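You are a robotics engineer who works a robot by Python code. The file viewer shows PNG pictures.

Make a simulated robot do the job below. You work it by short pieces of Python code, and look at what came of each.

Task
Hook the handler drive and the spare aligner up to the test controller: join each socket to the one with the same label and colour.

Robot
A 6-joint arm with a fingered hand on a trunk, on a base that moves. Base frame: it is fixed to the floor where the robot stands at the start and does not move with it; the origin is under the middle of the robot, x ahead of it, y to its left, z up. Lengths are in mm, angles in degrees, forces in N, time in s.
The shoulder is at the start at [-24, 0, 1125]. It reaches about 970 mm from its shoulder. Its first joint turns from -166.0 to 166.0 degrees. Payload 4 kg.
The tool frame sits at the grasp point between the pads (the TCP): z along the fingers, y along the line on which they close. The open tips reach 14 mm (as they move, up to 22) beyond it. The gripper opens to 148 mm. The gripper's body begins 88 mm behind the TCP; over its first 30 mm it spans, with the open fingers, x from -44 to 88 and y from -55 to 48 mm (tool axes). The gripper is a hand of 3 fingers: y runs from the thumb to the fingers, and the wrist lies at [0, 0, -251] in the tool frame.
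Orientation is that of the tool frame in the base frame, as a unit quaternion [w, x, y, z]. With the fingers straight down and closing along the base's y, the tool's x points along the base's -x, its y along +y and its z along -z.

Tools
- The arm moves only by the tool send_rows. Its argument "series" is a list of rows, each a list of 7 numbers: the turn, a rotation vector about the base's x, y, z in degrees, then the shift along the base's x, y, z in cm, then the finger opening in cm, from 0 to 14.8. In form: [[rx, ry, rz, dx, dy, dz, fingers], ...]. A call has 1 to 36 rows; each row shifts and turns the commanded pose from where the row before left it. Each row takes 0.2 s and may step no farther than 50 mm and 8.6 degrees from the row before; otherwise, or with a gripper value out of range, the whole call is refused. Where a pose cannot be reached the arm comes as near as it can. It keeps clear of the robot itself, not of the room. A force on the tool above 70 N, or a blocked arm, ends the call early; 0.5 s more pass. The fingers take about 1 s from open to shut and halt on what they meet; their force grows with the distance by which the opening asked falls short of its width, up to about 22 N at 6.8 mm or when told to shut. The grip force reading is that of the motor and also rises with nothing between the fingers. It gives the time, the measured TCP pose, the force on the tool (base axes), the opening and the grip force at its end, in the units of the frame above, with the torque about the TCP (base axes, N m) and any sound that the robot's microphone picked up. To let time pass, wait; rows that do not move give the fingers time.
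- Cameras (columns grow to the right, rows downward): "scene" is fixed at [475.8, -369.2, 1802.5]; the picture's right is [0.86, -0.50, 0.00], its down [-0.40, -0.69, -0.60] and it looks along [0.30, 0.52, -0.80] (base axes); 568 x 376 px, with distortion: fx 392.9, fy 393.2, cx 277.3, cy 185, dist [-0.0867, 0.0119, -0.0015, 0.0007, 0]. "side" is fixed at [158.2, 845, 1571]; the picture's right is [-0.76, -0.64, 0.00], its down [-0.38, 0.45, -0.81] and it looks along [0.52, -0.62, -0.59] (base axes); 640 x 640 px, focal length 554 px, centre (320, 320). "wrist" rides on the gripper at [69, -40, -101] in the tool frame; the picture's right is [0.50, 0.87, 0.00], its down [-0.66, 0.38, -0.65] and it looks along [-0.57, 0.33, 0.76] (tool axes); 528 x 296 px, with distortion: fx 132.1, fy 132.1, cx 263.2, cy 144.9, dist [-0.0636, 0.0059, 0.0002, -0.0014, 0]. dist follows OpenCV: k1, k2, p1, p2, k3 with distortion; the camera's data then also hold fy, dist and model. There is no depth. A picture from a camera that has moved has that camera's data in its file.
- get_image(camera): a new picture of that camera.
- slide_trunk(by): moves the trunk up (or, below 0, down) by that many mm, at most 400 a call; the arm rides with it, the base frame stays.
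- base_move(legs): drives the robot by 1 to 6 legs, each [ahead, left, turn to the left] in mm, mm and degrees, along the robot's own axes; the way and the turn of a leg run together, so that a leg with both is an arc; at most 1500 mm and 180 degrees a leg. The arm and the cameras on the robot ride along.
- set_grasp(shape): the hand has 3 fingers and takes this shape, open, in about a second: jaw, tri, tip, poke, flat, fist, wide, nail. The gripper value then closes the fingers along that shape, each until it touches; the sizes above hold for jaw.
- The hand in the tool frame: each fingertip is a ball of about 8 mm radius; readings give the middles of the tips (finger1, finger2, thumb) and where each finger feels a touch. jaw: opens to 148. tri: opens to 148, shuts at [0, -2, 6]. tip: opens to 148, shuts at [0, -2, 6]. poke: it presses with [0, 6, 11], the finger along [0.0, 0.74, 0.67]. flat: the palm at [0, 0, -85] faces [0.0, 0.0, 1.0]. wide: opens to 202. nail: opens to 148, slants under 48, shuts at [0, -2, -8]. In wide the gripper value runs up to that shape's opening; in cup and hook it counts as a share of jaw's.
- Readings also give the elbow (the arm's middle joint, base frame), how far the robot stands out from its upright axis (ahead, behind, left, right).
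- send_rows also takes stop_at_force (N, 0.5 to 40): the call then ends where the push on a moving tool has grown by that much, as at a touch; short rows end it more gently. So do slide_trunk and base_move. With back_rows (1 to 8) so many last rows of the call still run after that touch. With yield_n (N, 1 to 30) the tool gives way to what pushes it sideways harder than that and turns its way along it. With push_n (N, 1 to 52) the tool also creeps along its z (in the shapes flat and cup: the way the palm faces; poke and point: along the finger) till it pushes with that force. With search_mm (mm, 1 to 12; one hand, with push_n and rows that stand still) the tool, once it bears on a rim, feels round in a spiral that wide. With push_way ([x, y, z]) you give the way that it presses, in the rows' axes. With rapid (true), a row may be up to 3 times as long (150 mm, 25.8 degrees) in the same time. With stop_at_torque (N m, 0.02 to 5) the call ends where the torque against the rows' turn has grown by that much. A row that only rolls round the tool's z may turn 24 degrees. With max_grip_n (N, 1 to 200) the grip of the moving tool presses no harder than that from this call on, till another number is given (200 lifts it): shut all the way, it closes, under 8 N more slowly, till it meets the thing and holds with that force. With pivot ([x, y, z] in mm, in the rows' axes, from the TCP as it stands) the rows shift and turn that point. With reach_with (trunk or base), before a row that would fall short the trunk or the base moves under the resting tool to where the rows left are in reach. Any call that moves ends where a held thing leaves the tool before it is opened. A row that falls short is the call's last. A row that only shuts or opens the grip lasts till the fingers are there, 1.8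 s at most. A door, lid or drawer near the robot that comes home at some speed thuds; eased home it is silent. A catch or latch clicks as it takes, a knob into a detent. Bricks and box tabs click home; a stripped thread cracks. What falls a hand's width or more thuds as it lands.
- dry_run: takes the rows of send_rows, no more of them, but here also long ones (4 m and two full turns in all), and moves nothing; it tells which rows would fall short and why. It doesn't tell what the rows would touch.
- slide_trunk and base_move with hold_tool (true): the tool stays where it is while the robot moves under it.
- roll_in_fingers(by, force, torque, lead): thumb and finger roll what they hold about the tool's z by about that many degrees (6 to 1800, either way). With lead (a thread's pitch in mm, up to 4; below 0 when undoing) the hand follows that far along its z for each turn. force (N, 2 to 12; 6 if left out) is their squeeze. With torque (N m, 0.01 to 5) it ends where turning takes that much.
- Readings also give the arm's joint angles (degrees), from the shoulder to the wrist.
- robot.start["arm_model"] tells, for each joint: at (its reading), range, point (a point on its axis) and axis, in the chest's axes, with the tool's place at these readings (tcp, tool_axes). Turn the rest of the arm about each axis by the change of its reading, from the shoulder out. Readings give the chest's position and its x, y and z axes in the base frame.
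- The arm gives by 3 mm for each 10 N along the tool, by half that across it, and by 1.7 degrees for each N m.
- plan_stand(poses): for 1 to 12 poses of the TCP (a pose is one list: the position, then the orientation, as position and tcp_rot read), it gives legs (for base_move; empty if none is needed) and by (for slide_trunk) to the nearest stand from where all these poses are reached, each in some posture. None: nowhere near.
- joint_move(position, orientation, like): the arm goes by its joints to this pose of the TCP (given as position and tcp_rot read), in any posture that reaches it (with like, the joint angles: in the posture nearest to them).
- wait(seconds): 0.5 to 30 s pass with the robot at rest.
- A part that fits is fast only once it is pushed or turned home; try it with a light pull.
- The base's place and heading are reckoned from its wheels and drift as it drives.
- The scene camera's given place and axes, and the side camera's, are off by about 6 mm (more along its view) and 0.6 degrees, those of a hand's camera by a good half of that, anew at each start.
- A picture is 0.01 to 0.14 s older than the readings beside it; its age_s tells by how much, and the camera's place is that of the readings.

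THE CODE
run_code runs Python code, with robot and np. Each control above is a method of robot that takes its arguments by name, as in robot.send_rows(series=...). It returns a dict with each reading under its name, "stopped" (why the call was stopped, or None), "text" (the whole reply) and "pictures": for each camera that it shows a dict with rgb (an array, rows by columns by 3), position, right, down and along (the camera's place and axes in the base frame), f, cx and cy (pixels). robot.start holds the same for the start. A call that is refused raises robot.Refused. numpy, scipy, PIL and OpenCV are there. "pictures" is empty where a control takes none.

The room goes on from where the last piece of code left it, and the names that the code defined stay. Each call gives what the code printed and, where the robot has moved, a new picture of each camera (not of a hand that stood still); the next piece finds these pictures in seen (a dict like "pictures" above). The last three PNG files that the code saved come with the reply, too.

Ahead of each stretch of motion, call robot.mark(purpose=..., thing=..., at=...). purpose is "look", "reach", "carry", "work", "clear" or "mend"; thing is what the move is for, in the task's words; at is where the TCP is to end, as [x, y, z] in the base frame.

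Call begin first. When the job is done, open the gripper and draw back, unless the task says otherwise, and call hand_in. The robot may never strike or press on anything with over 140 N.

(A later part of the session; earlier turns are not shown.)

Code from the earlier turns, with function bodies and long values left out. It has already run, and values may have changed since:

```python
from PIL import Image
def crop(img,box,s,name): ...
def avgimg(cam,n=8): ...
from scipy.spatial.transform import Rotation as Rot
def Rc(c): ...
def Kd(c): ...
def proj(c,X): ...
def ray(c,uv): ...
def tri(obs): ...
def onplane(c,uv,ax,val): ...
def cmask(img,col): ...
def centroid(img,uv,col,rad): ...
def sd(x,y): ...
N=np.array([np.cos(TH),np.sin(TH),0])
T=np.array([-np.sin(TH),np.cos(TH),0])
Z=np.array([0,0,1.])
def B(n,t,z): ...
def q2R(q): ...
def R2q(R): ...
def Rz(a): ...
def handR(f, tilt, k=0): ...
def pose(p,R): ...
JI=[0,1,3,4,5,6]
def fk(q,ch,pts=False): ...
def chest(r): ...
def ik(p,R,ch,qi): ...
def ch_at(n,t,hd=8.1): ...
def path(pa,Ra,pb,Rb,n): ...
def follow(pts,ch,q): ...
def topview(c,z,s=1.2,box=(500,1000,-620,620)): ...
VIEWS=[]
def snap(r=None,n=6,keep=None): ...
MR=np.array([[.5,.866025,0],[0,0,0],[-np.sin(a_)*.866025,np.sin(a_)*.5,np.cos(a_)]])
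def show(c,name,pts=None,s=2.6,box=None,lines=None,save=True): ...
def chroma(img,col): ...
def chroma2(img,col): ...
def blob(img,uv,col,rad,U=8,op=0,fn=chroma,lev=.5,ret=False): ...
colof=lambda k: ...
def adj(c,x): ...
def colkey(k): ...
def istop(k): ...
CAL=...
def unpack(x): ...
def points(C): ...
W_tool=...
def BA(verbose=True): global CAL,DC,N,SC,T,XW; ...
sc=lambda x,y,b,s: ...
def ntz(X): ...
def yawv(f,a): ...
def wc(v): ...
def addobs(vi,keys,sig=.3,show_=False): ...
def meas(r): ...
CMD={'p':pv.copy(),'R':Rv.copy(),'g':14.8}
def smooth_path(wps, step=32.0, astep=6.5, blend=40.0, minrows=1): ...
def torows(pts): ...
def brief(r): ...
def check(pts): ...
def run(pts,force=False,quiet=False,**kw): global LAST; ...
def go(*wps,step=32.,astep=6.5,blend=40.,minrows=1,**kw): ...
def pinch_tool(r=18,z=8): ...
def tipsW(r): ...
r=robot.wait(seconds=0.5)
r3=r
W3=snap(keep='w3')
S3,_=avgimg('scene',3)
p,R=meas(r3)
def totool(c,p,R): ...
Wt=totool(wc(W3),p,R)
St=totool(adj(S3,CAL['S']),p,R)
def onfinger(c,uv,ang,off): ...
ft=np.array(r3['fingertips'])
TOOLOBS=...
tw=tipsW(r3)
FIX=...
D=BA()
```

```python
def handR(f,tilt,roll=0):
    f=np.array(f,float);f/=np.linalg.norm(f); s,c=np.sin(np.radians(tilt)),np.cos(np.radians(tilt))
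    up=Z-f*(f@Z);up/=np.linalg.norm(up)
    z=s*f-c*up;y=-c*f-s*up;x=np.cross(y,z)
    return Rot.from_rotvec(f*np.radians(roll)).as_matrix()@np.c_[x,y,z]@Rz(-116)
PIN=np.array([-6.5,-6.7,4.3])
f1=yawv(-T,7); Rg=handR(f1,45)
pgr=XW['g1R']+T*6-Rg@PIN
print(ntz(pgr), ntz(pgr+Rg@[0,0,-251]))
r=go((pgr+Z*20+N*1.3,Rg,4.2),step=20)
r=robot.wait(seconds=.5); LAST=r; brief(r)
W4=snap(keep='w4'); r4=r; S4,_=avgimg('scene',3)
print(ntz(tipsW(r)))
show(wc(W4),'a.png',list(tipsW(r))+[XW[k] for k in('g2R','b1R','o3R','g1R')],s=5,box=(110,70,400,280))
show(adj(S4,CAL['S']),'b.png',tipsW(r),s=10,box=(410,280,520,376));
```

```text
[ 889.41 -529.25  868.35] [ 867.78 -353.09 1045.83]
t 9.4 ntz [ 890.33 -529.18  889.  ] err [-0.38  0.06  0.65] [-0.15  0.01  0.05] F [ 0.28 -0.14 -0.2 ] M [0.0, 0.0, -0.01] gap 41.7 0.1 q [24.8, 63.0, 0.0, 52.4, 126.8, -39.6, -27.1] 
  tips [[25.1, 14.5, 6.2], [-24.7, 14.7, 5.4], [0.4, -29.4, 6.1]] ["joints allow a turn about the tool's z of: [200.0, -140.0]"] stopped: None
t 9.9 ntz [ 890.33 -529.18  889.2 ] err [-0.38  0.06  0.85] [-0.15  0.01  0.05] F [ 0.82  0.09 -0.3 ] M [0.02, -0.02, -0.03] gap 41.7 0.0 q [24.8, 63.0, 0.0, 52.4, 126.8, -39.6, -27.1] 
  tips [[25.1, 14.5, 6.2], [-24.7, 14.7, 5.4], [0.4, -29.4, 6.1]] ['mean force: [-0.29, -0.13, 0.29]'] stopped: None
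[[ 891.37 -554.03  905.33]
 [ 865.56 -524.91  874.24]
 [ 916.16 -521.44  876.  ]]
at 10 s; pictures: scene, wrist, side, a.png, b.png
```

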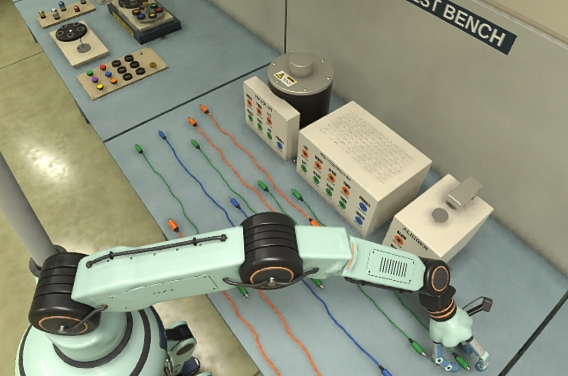

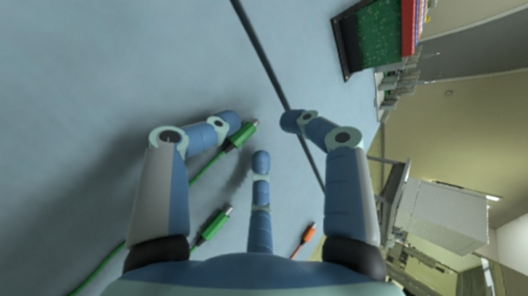

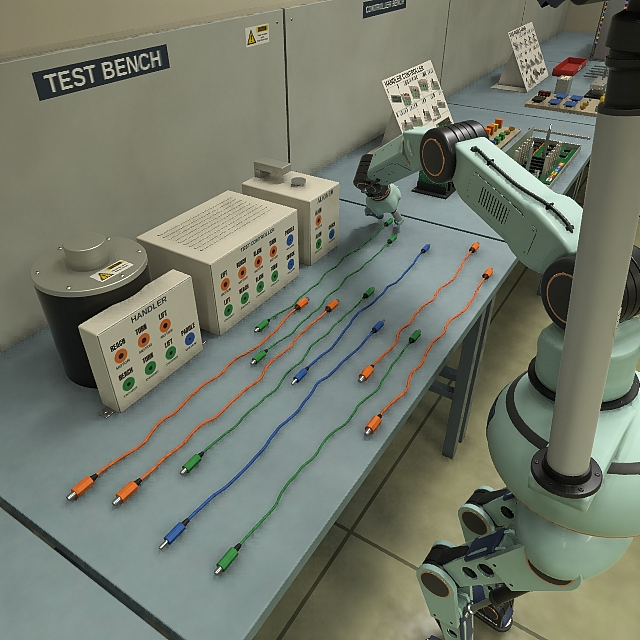

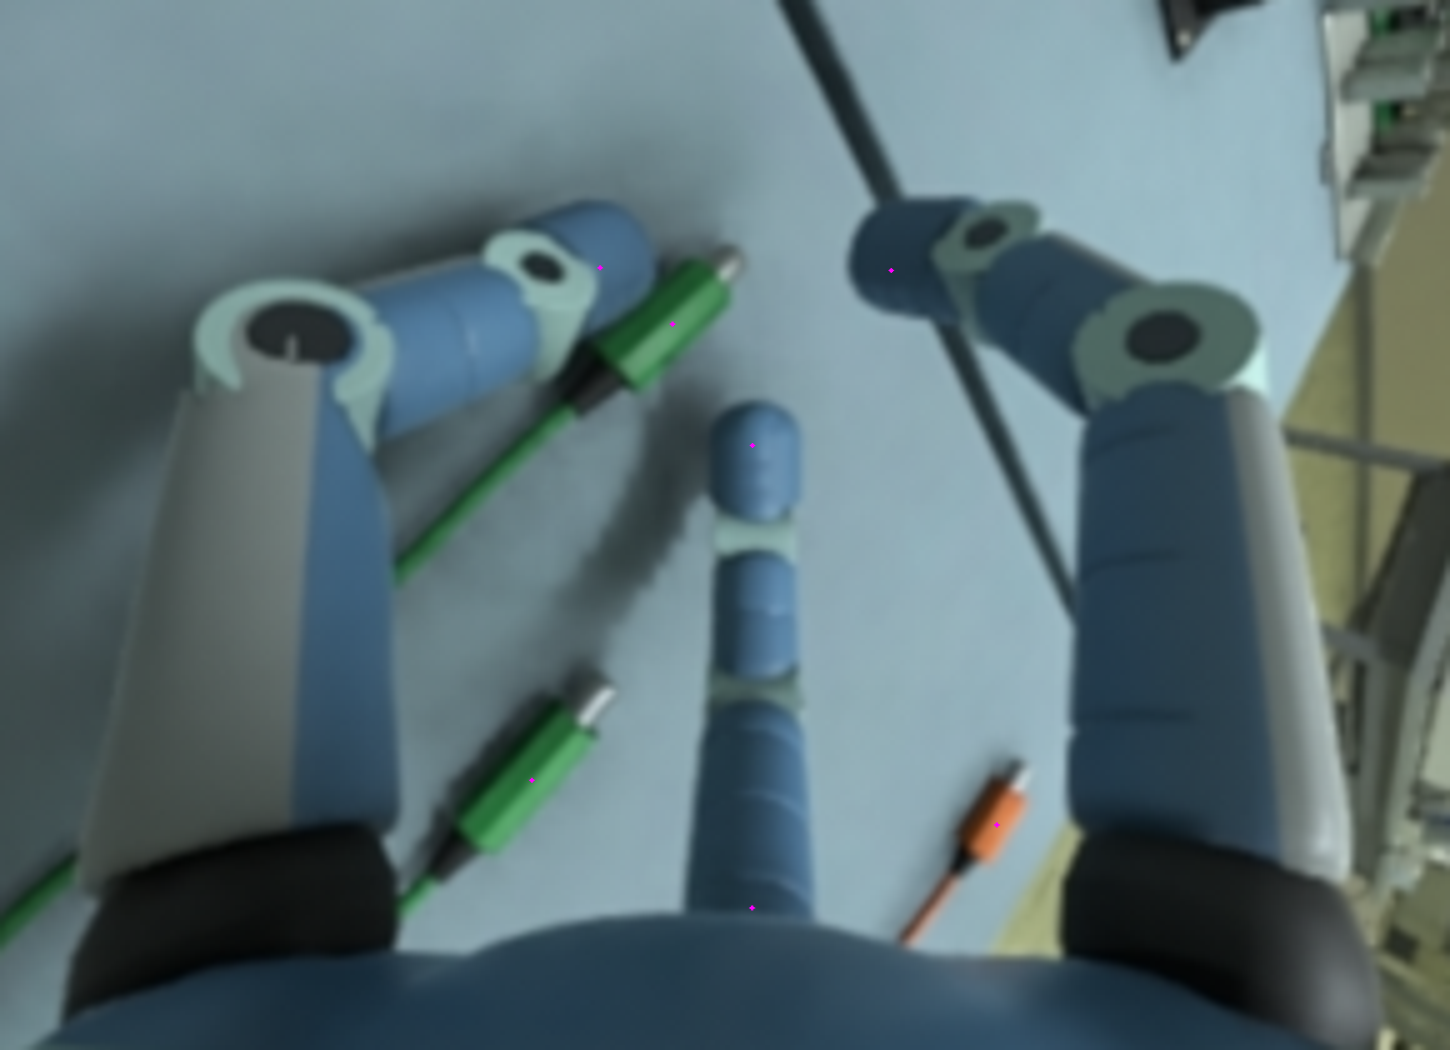

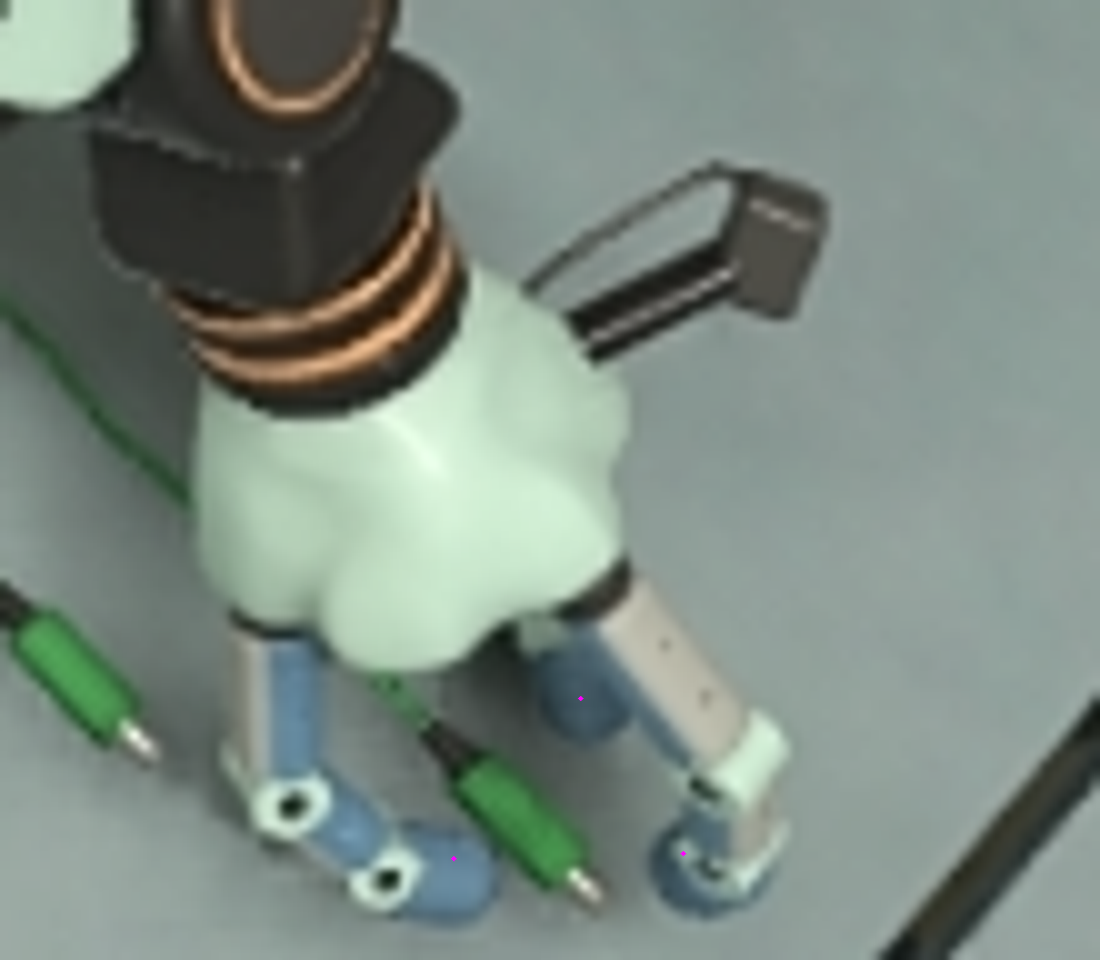

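```python
o=addobs(3,['g1R','g2R','o3R'])
D=BA(); print(D[3]); print(ntz(XW['g1R']),ntz(XW['g2R']))
DIM={'g':dict(L=32,R=8,pr=4.5,pl=11,bl=12),'o':dict(L=32,R=10,pr=5.5,pl=12,bl=12),'b':dict(L=32,R=7.5,pr=3,pl=15,bl=12)}
def frame(f):
    f=f/np.linalg.norm(f); s=np.cross(Z,f); s/=np.linalg.norm(s); return f,s,np.cross(f,s)
def wire(c0,f,col,roll=0):
    d=DIM[col]; f,s,u=frame(np.array(f,float)); L=[]
    ring=lambda x,r,n,ph=0:np.array([c0+f*x+r*(np.cos(a+ph)*s+np.sin(a+ph)*u) for a in np.linspace(0,2*np.pi,n+1)])
    a=ring(-d['L']/2,d['R'],6,np.radians(roll)); b=ring(d['L']/2,d['R'],6,np.radians(roll)); L+=[a,b]+[np.array([a[i],b[i]]) for i in range(6)]
    L+=[ring(d['L']/2+d['pl'],d['pr'],16),np.array([c0-f*(d['L']/2+d['bl']),c0+f*(d['L']/2+d['pl'])])]
    return L
c=wc(W4)
im1=show(c,'',s=12,box=(212,105,272,165),save=False); im2=show(c,'',s=12,box=(212,105,272,165),lines=wire(XW['g1R'],-T,'g'),save=False)
im3=show(c,'',s=12,box=(185,195,245,255),save=False); im4=show(c,'',s=12,box=(185,195,245,255),lines=wire(XW['g2R'],-T,'g'),save=False)
Image.fromarray(np.vstack([np.hstack([im1,im2]),np.hstack([im3,im4])])).save('a.png')
```

```text
g1R [-0.88  0.1 ]; g2R [-1.27  0.97]; o3R [-0.38 -0.31]; 
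S [ 6.38 -2.97 10.74  0.2   0.15 -0.15] +- [2.44 2.   1.68 0.12 0.15 0.11]
D [ 3.16  1.98  3.79  0.32 -0.15 -0.02] +- [2.98 2.02 3.17 0.09 0.11 0.14]
W [ 3.2  -1.22  8.47 -0.16 -0.03 -0.11] +- [0.48 0.52 0.82 0.13 0.13 0.12]
g [  7.66 951.19 951.2  951.16 897.49 962.45 852.08] +- [0.15 1.13 1.11 1.12 0.99 0.87 0.83]
t [-244.39 -309.27   -1.45  108.47   53.63  -56.31 -121.26  277.09  224.97  380.84  328.97] +- [2.34 2.34 2.49 2.61 2.54 2.44 2.39 2.85 2.81 3.01 2.93]
{'S': 0.1, 'D': 0.12, 0: 0.1, 1: 0.35, 2: 0.21, 3: 0.24, 'fix': 0.77, 'tool': 0.97}
fix [ 1.25 -0.26 -1.39 -1.24  0.47 -0.24 -0.24 -0.46 -1.52  0.28 -0.38 -0.3  -0.1  -0.07] tool [-0.33 -0.25 -0.63  1.51  0.62  1.55  0.35 -1.34]
[[ 0.21  0.01]
 [ 0.33 -0.29]
 [ 0.22  0.23]]
[ 892.15 -531.83  859.08] [ 836.8  -442.81  859.08]
at 10 s; pictures: a.png
```

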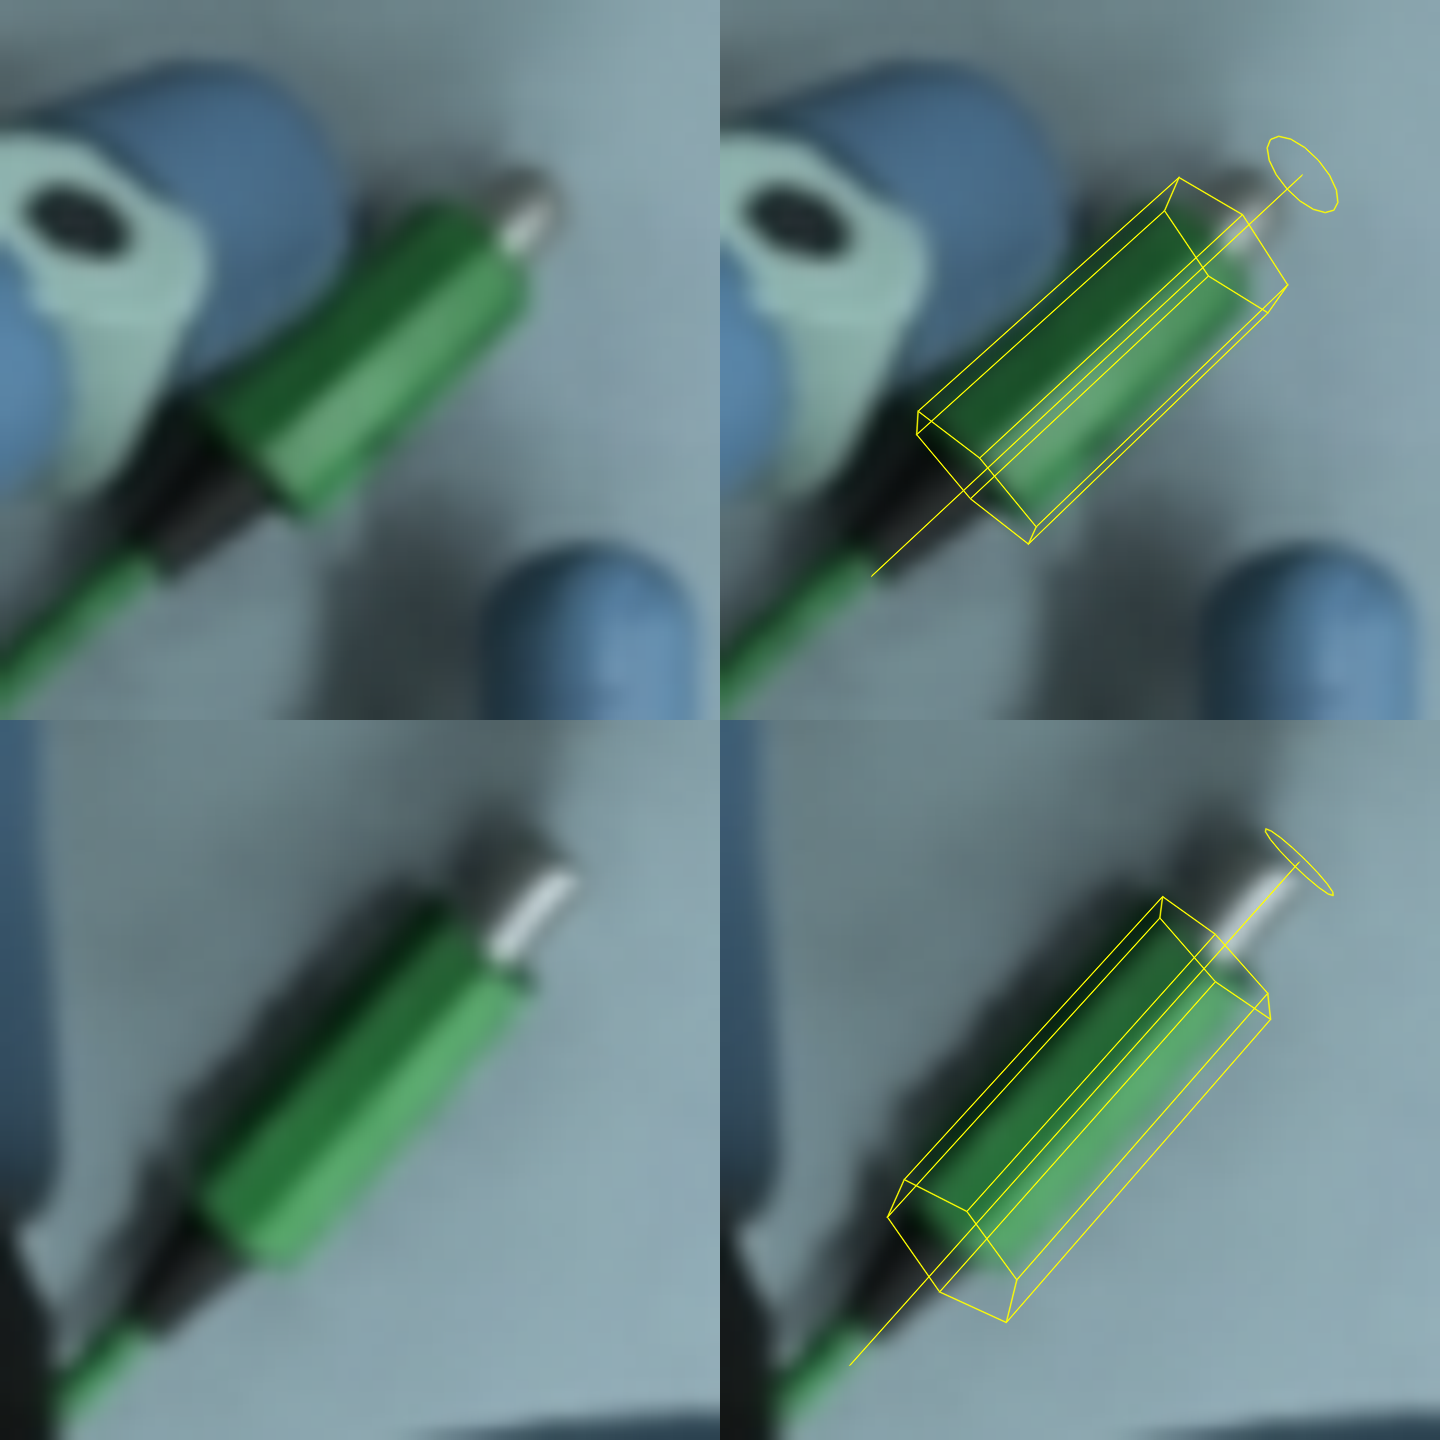

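```python
DIM['g'].update(L=30,R=7,pr=4,pl=10)
def handR(f,tilt,roll=0):
    f=np.array(f,float);f/=np.linalg.norm(f); s,c=np.sin(np.radians(tilt)),np.cos(np.radians(tilt))
    up=Z-f*(f@Z);up/=np.linalg.norm(up)
    z=s*f-c*up;y=-c*f-s*up;x=np.cross(y,z)
    return Rot.from_rotvec(f*np.radians(roll)).as_matrix()@np.c_[x,y,z]@Rz(-120)
def pin_t(r): return np.array([-.433*r,-.25*r,6.])
Rg=handR(f1,45)
pgr=XW['g1R']+T*5-Rg@pin_t(16.7)+N*.6
pa=pgr.copy(); pa[2]=852+8+5-(Rg@pin_t(23))[2]
r=go((pa,Rg,3.0),step=8,minrows=4)
print(ntz(tipsW(r)))
pts=[(CMD['p']-Z*1.5*i,Rg,3.0) for i in range(1,7)]
r=run(pts,stop_at_force=3)
print(ntz(tipsW(r)))
W5=snap(); show(wc(W5),'a.png',list(tipsW(r)),s=8,box=(170,90,330,210));
```

```text
t 11.2 ntz [ 893.89 -527.98  877.6 ] err [0.94 0.5  0.23] [ 0.08 -0.32 -0.07] F [-0.64 -1.02 -0.4 ] M [0.0, -0.03, -0.02] gap 28.3 0.0 q [24.5, 64.7, 0.0, 50.7, 127.0, -39.8, -30.8] 
  tips [[14.2, 7.9, 4.1], [-15.3, 9.0, 4.0], [0.3, -19.1, 5.3]] ["joints allow a turn about the tool's z of: [200.0, -140.0]"] stopped: None
[[ 895.83 -542.24  886.19]
 [ 878.21 -526.49  868.49]
 [ 910.18 -523.17  867.38]]
t 13.0 ntz [ 893.61 -529.36  871.9 ] err [ 0.66 -0.88  3.53] [-0.01 -0.21 -0.18] F [ 0.5  -0.07  0.4 ] M [0.02, -0.03, -0.03] gap 30.6 0.1 q [24.5, 65.3, 0.0, 50.5, 126.7, -39.6, -30.3] 
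  tips [[19.5, 12.5, 5.5], [-20.2, 11.7, 6.2], [0.0, -23.8, 6.1]] ['touch: [-, -, [-5.4, -24.2, 15.3]]', "joints allow a turn about the tool's z of: [200.0, -140.0]", "stopped in row 6: the force on the tool changed by as much as was asked; the commanded pose now lies on the row's line, as far along as the tool got"] stopped: stopped in row 6: the force on the tool changed by as much as was asked; the commanded pose now lies on the row's line, as far along as the tool got
[[ 894.89 -549.58  884.39]
 [ 873.11 -527.93  859.21]
 [ 913.63 -522.85  859.24]]
at 13 s; pictures: scene, wrist, side, a.png
```

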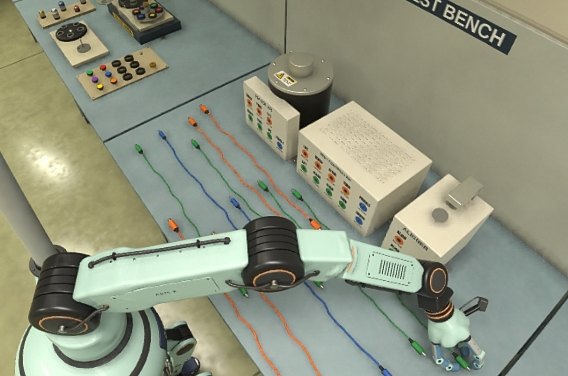

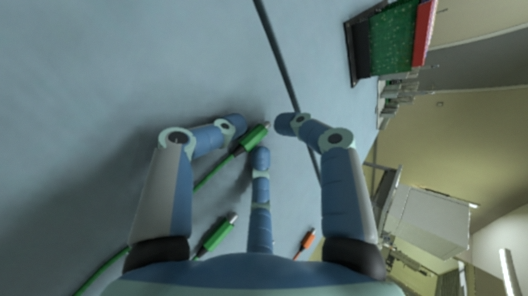

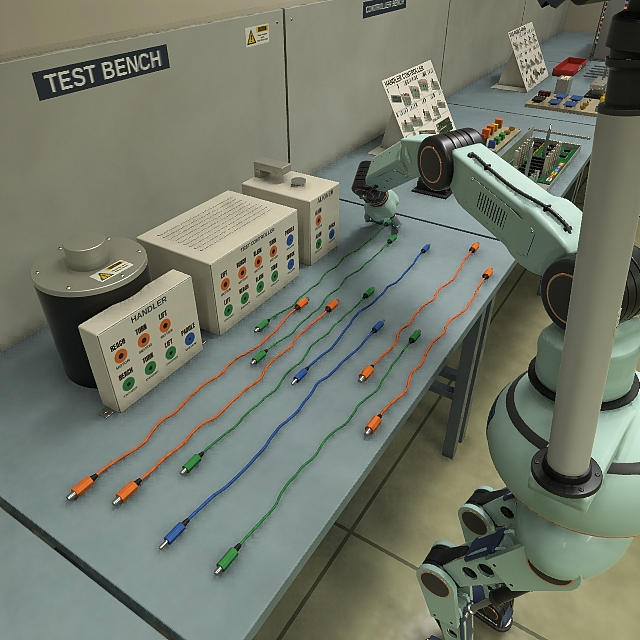

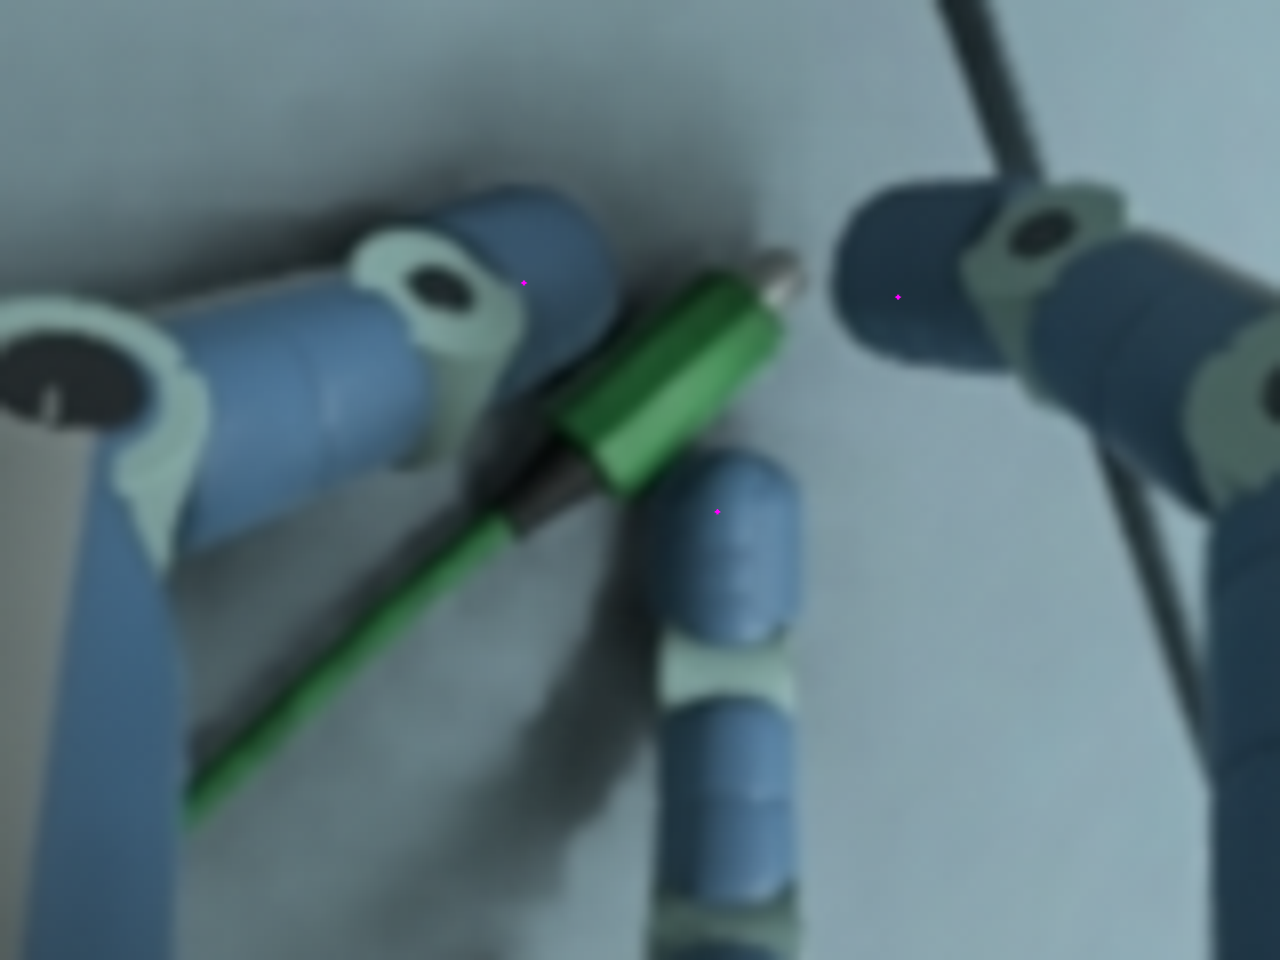

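```python
p,R=meas(LAST); print(ntz(p+R@[-5.4,-24.2,15.3]), LAST['touch'])
CMD['p'][2]=p[2]
def touches(r):
    p,R=meas(r); return [None if t is None or t=='-' else (np.array(t,float)) for t in r.get('touch',[None]*3)]
p0=CMD['p'].copy()
r=run([(p0-Z*1.2,Rg,3.0),(p0-Z*2.4,Rg,2.0),(p0-Z*2.4,Rg,0.8),(p0-Z*2.4,Rg,0.8),(p0-Z*2.4,Rg,0.8)])
print(ntz(tipsW(r)))
W5=snap(); show(wc(W5),'a.png',list(tipsW(r)),s=8,box=(170,90,330,210));
S5,_=avgimg('scene',3);show(adj(S5,CAL['S']),'b.png',tipsW(r),s=10,box=(410,280,520,376));
```

```text
[ 911.69 -526.18  849.28] [None, None, [-5.4, -24.2, 15.3]]
t 14.7 ntz [ 892.8  -529.35  869.1 ] err [-0.15 -0.87 -0.4 ] [-0.05 -0.31 -0.14] F [ 0.22 -0.63  3.  ] M [0.0, -0.02, -0.01] gap 19.2 22.3 q [24.5, 65.3, 0.0, 50.9, 126.2, -39.4, -29.8] 
  tips [[2.5, 1.2, -2.7], [-4.7, 8.7, 2.2], [0.7, -9.9, 2.0]] ['mean force: [0.02, 0.08, 2.51]', 'touch: [-, -, [-0.4, -6.2, 3.6]]', "joints allow a turn about the tool's z of: [200.0, -140.0]"] stopped: None
[[ 892.99 -529.36  872.97]
 [ 883.2  -532.27  867.7 ]
 [ 901.49 -526.65  864.66]]
at 15 s; pictures: scene, wrist, side, a.png, b.png
```

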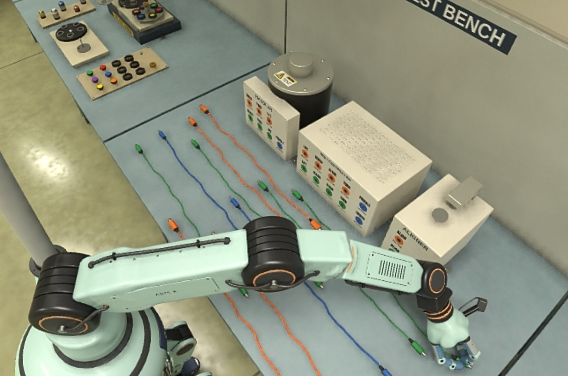

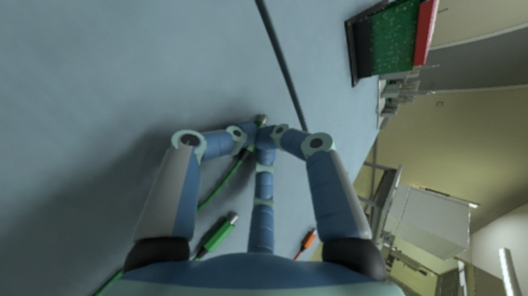

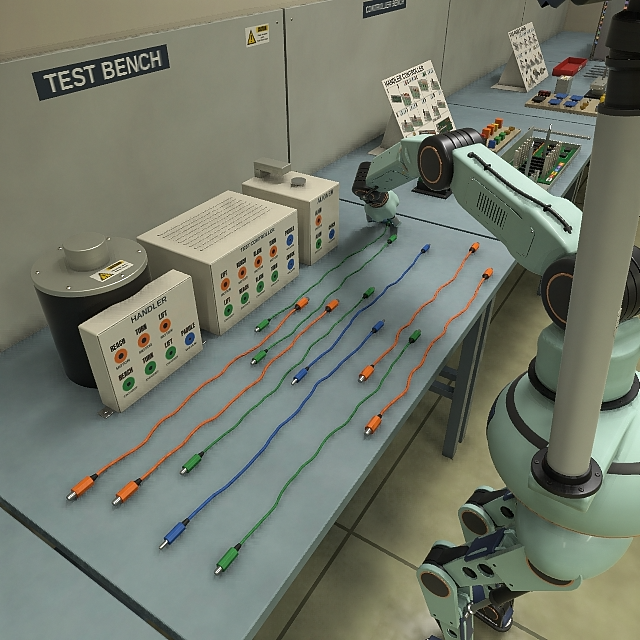

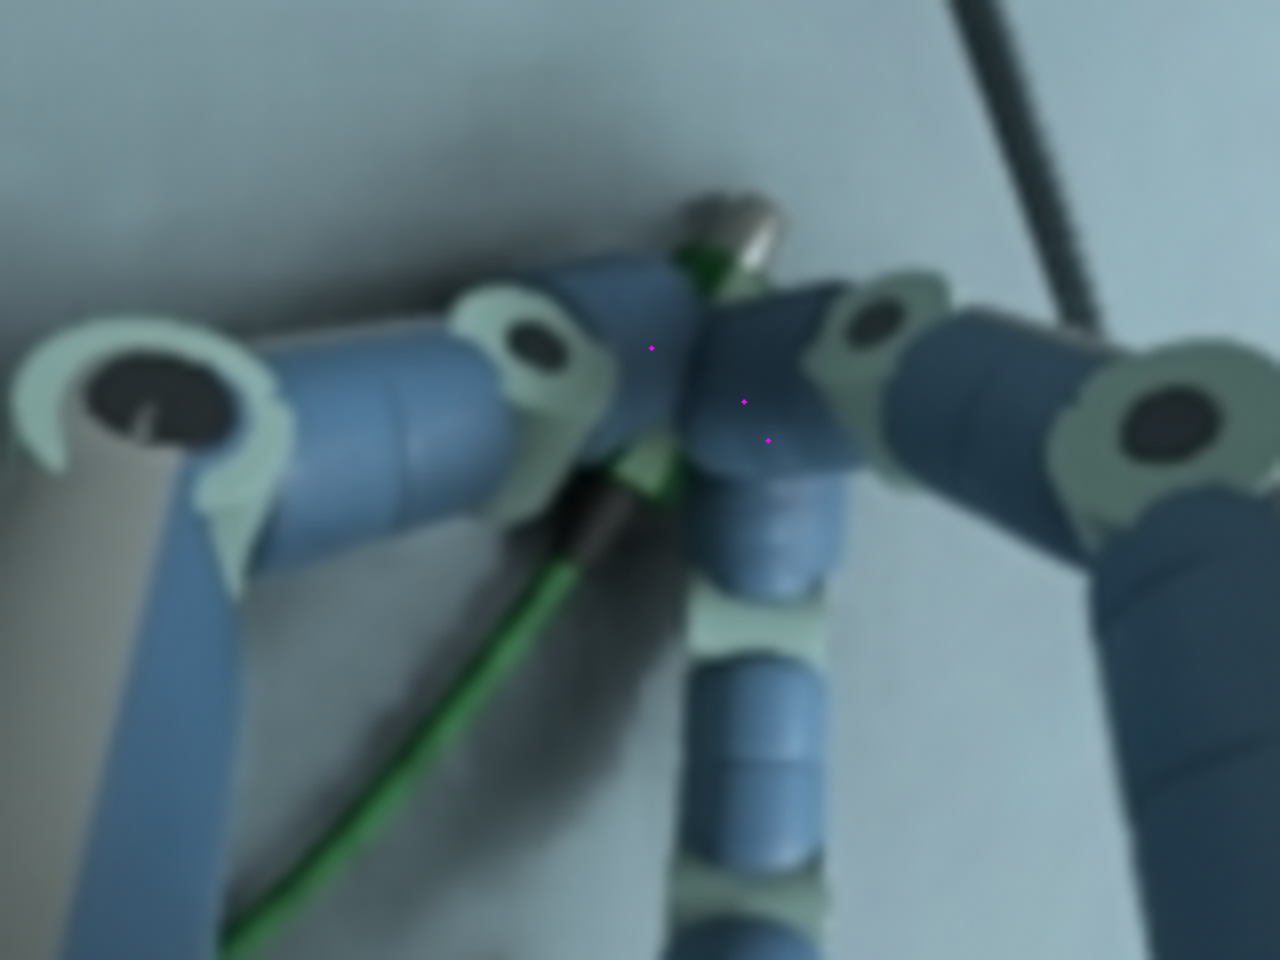

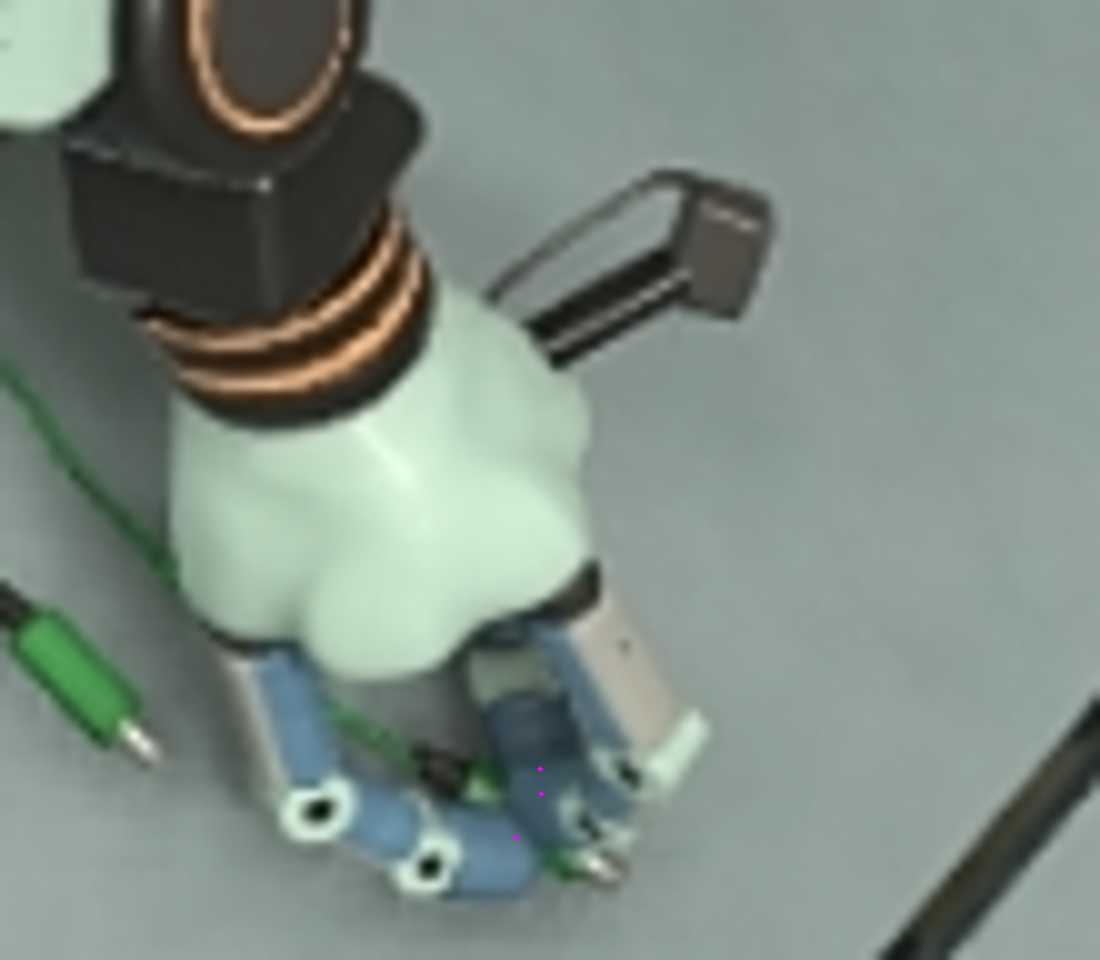

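```python
robot.mark(purpose='mend',thing='green lead, right plug',at=list(map(float,CMD['p'])))
p0=CMD['p'].copy()
r=run([(p0+Z*7,Rg,0.8),(p0+Z*13,Rg,2.4),(p0+Z*13,Rg,2.4),(p0+Z*13,Rg,2.4)])
print(ntz(tipsW(r)))
W5=snap(); r5=r; S5,_=avgimg('scene',3); D5,_=avgimg('side',3)
show(wc(W5),'a.png',list(tipsW(r)),s=8,box=(170,90,330,210));
show(adj(S5,CAL['S']),'b.png',tipsW(r),s=10,box=(410,280,520,376));
```

```text
t 15.7 ntz [ 895.48 -528.2   881.9 ] err [ 2.53  0.28 -0.6 ] [ 0.08 -0.32 -0.07] F [-0.18 -0.58  0.  ] M [-0.03, 0.03, 0.04] gap 24.1 0.2 q [24.5, 64.1, 0.0, 51.2, 127.2, -39.9, -31.0] 
  tips [[16.8, 8.9, 5.7], [-17.1, 9.5, 6.2], [0.6, -19.6, 5.8]] ['mean force: [-0.13, 0.16, 0.05]', "joints allow a turn about the tool's z of: [200.0, -140.0]"] stopped: None
[[ 898.21 -545.46  891.31]
 [ 878.56 -527.49  870.31]
 [ 912.39 -523.67  871.34]]
at 16 s; pictures: scene, wrist, side, a.png, b.png
```

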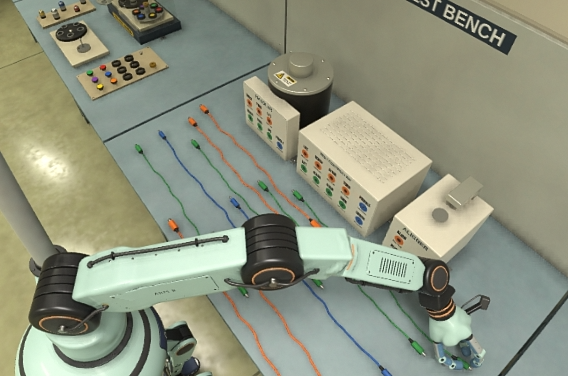

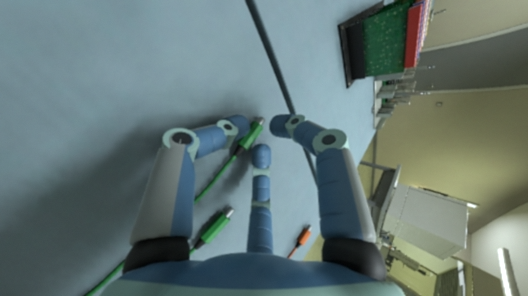

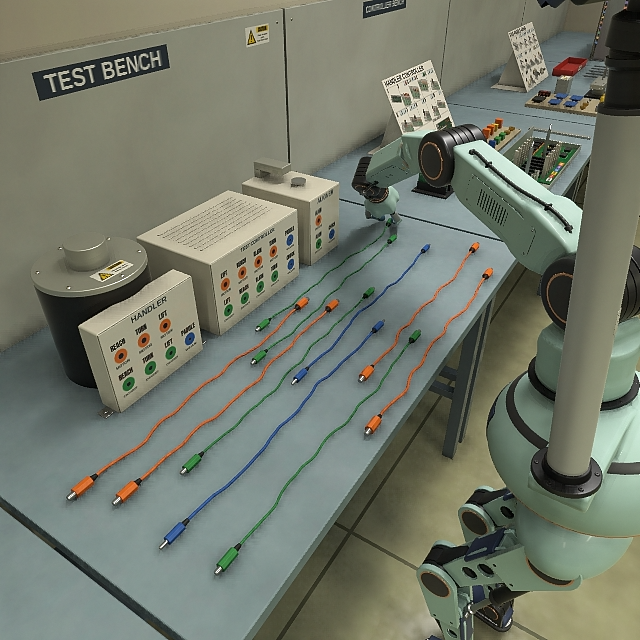

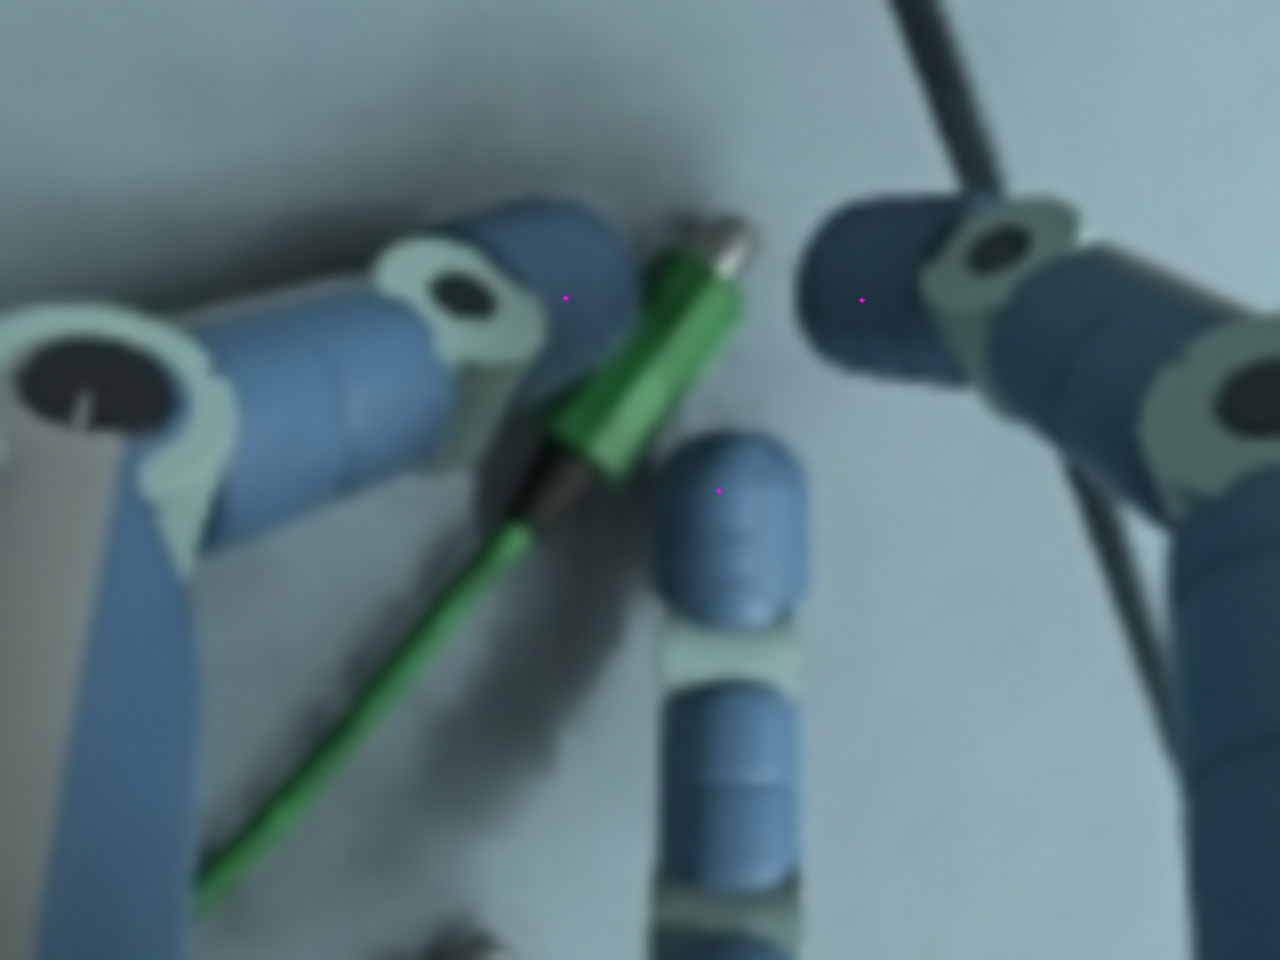

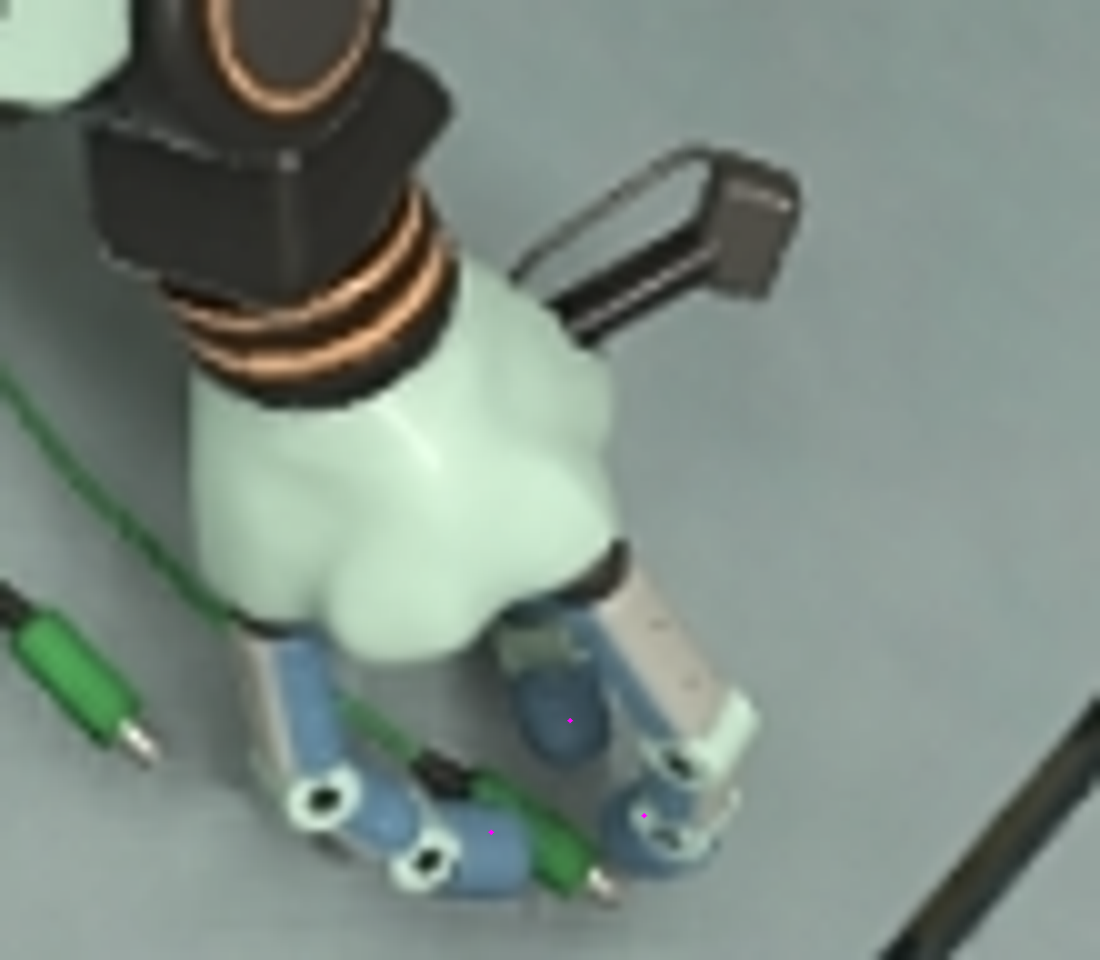

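```python
def axis_on_table(c,ua,ub,z,col):
    a=onplane(c,ua,2,z); b=onplane(c,ub,2,z); f=(b-a)/np.linalg.norm(b-a); d=DIM[col]
    c0=(a+b)/2+f*(d['bl']-d['pl'])/2
    print('centre',ntz(c0),'yaw from N',round(float(np.degrees(np.arctan2(f@T,f@N))),1),'len',np.linalg.norm(b-a).round(1)); return c0,f
c0,f=axis_on_table(wc(W5),sc(520,528,(170,90),8),sc(738,235,(170,90),8),858,'g')
c1,f_=axis_on_table(SC,sc(415,760,(410,280),10),sc(617,892,(410,280),10),858,'g')
show(wc(W5),'a.png',None,s=12,box=(215,100,295,170),lines=wire(c0,f,'g'));
```

```text
centre [ 893.1  -531.83  858.  ] yaw from N -77.0 len 49.6
centre [ 890.3  -532.69  858.  ] yaw from N -75.2 len 50.9
at 16 s; pictures: a.png
```

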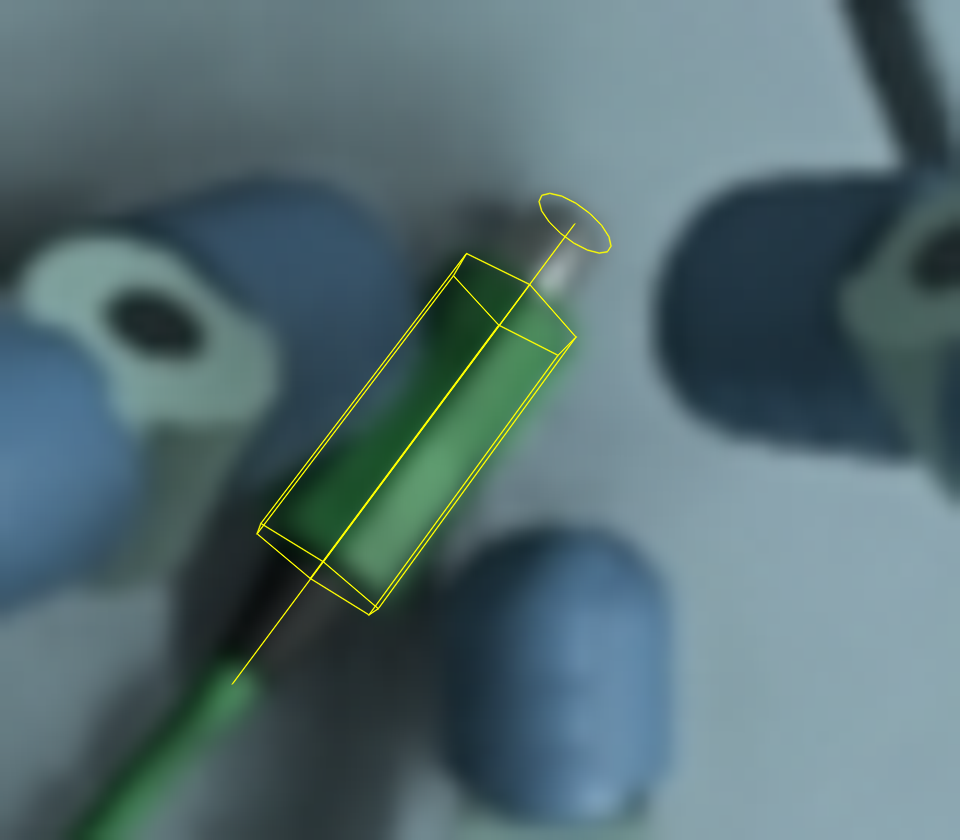

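```python
def chk(v,keys):
    c=wc(v)
    for k in keys:
        X=XW[k]; uv=proj(c,X)[0]; dist=(X-c['position'])@c['along']
        b=blob(v['rgb'],uv,colof(k),132*20/dist,op=132*8/np.linalg.norm(X-c['position']),fn=chroma2)
        print(k,b-uv,ntz(onplane(c,b,2,X[2])-X))
chk(W4,['g2R','o3R']); chk(W5,['g2R','o3R'])
for v,r_ in((W4,r4),(W5,r5)):
    p,R=meas(r_); print(R.T@(v['position']-p), ntz(fk(np.array(r_['joint angles'])[JI],chest(r_))[0]-p), r_['chest position'])
```

```text
g2R [-0.53  0.35] [0.24 0.56 0.  ]
o3R [-0.34 -0.2 ] [2.02 0.27 0.  ]
g2R [-1.88  0.02] [2.01 0.97 0.  ]
o3R [-0.78 -0.26] [4.4  1.03 0.  ]
[ 69.42 -39.1  -99.06] [ 0.78 -1.4   0.36] [262.7, 45.8, 1129.6]
[ 69.15 -39.24 -99.89] [-1.49 -0.58  0.19] [262.7, 45.7, 1129.6]
at 16 s; pictures: none, as the robot has not moved
```

```python
def camfrom(p,R,v):
    d=dict(v); d['position']=p+R@W_tool['position']
    for k in('right','down','along'): d[k]=R@W_tool[k]
    return d
def toolfromcam(v):
    A=Rc(v); u,_,vt=np.linalg.svd(A); A=u@vt; R=A.T@MR; return np.array(v['position'])-R@W_tool['position'],R
def snap(n=6,keep=None,wcmd=.6):
    q,_=avgimg('wrist',n); pr,Rr=toolfromcam(q)
    p=wcmd*CMD['p']+(1-wcmd)*pr; R=Rot.from_rotvec(Rot.from_matrix(Rr@CMD['R'].T).as_rotvec()*(1-wcmd*.7)).as_matrix()@CMD['R']
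    q=camfrom(p,R,q); q.update(p=p,R=R,pr=pr,Rr=Rr,pc=CMD['p'].copy(),Rcmd=CMD['R'].copy())
    if keep: q['name']=keep; VIEWS.append(q)
    return q
f1=yawv(N,-77); Rg=handR(f1,45); cen=B(891,-532.4,858)
pgr=cen-f1*5-Rg@pin_t(17.5); pgr[2]=870.4
r=go((pgr+Z*6,Rg,2.4),step=8,minrows=2,quiet=True)
pts=[(pgr+Z*(6-1.5*i),Rg,2.4) for i in range(1,7)]
r=run(pts,stop_at_force=3.5)
print(ntz(tipsW(r)))
W5=snap(); show(wc(W5),'a.png',list(tipsW(r)),s=8,box=(170,90,330,210));
```

```text
t 18.4 ntz [ 891.35 -527.34  871.  ] err [1.04 2.08 3.6 ] [ 0.09 -0.15 -0.21] F [-1.2   0.06  3.3 ] M [0.01, 0.0, 0.01] gap 23.8 0.0 q [25.6, 62.4, 0.0, 57.3, 122.5, -32.4, -30.1] 
  tips [[16.8, 10.5, 5.8], [-17.1, 9.5, 6.2], [-0.1, -18.7, 6.4]] ['touch: [-, -, [-5.6, -20.7, 15.4]]', "joints allow a turn about the tool's z of: [200.0, -140.0]", "stopped in row 6: the force on the tool changed by as much as was asked; the commanded pose now lies on the row's line, as far along as the tool got"] stopped: stopped in row 6: the force on the tool changed by as much as was asked; the commanded pose now lies on the row's line, as far along as the tool got
[[ 894.66 -545.15  880.89]
 [ 874.42 -528.38  859.45]
 [ 906.65 -521.66  859.85]]
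at 18 s; pictures: scene, wrist, side, a.png
```

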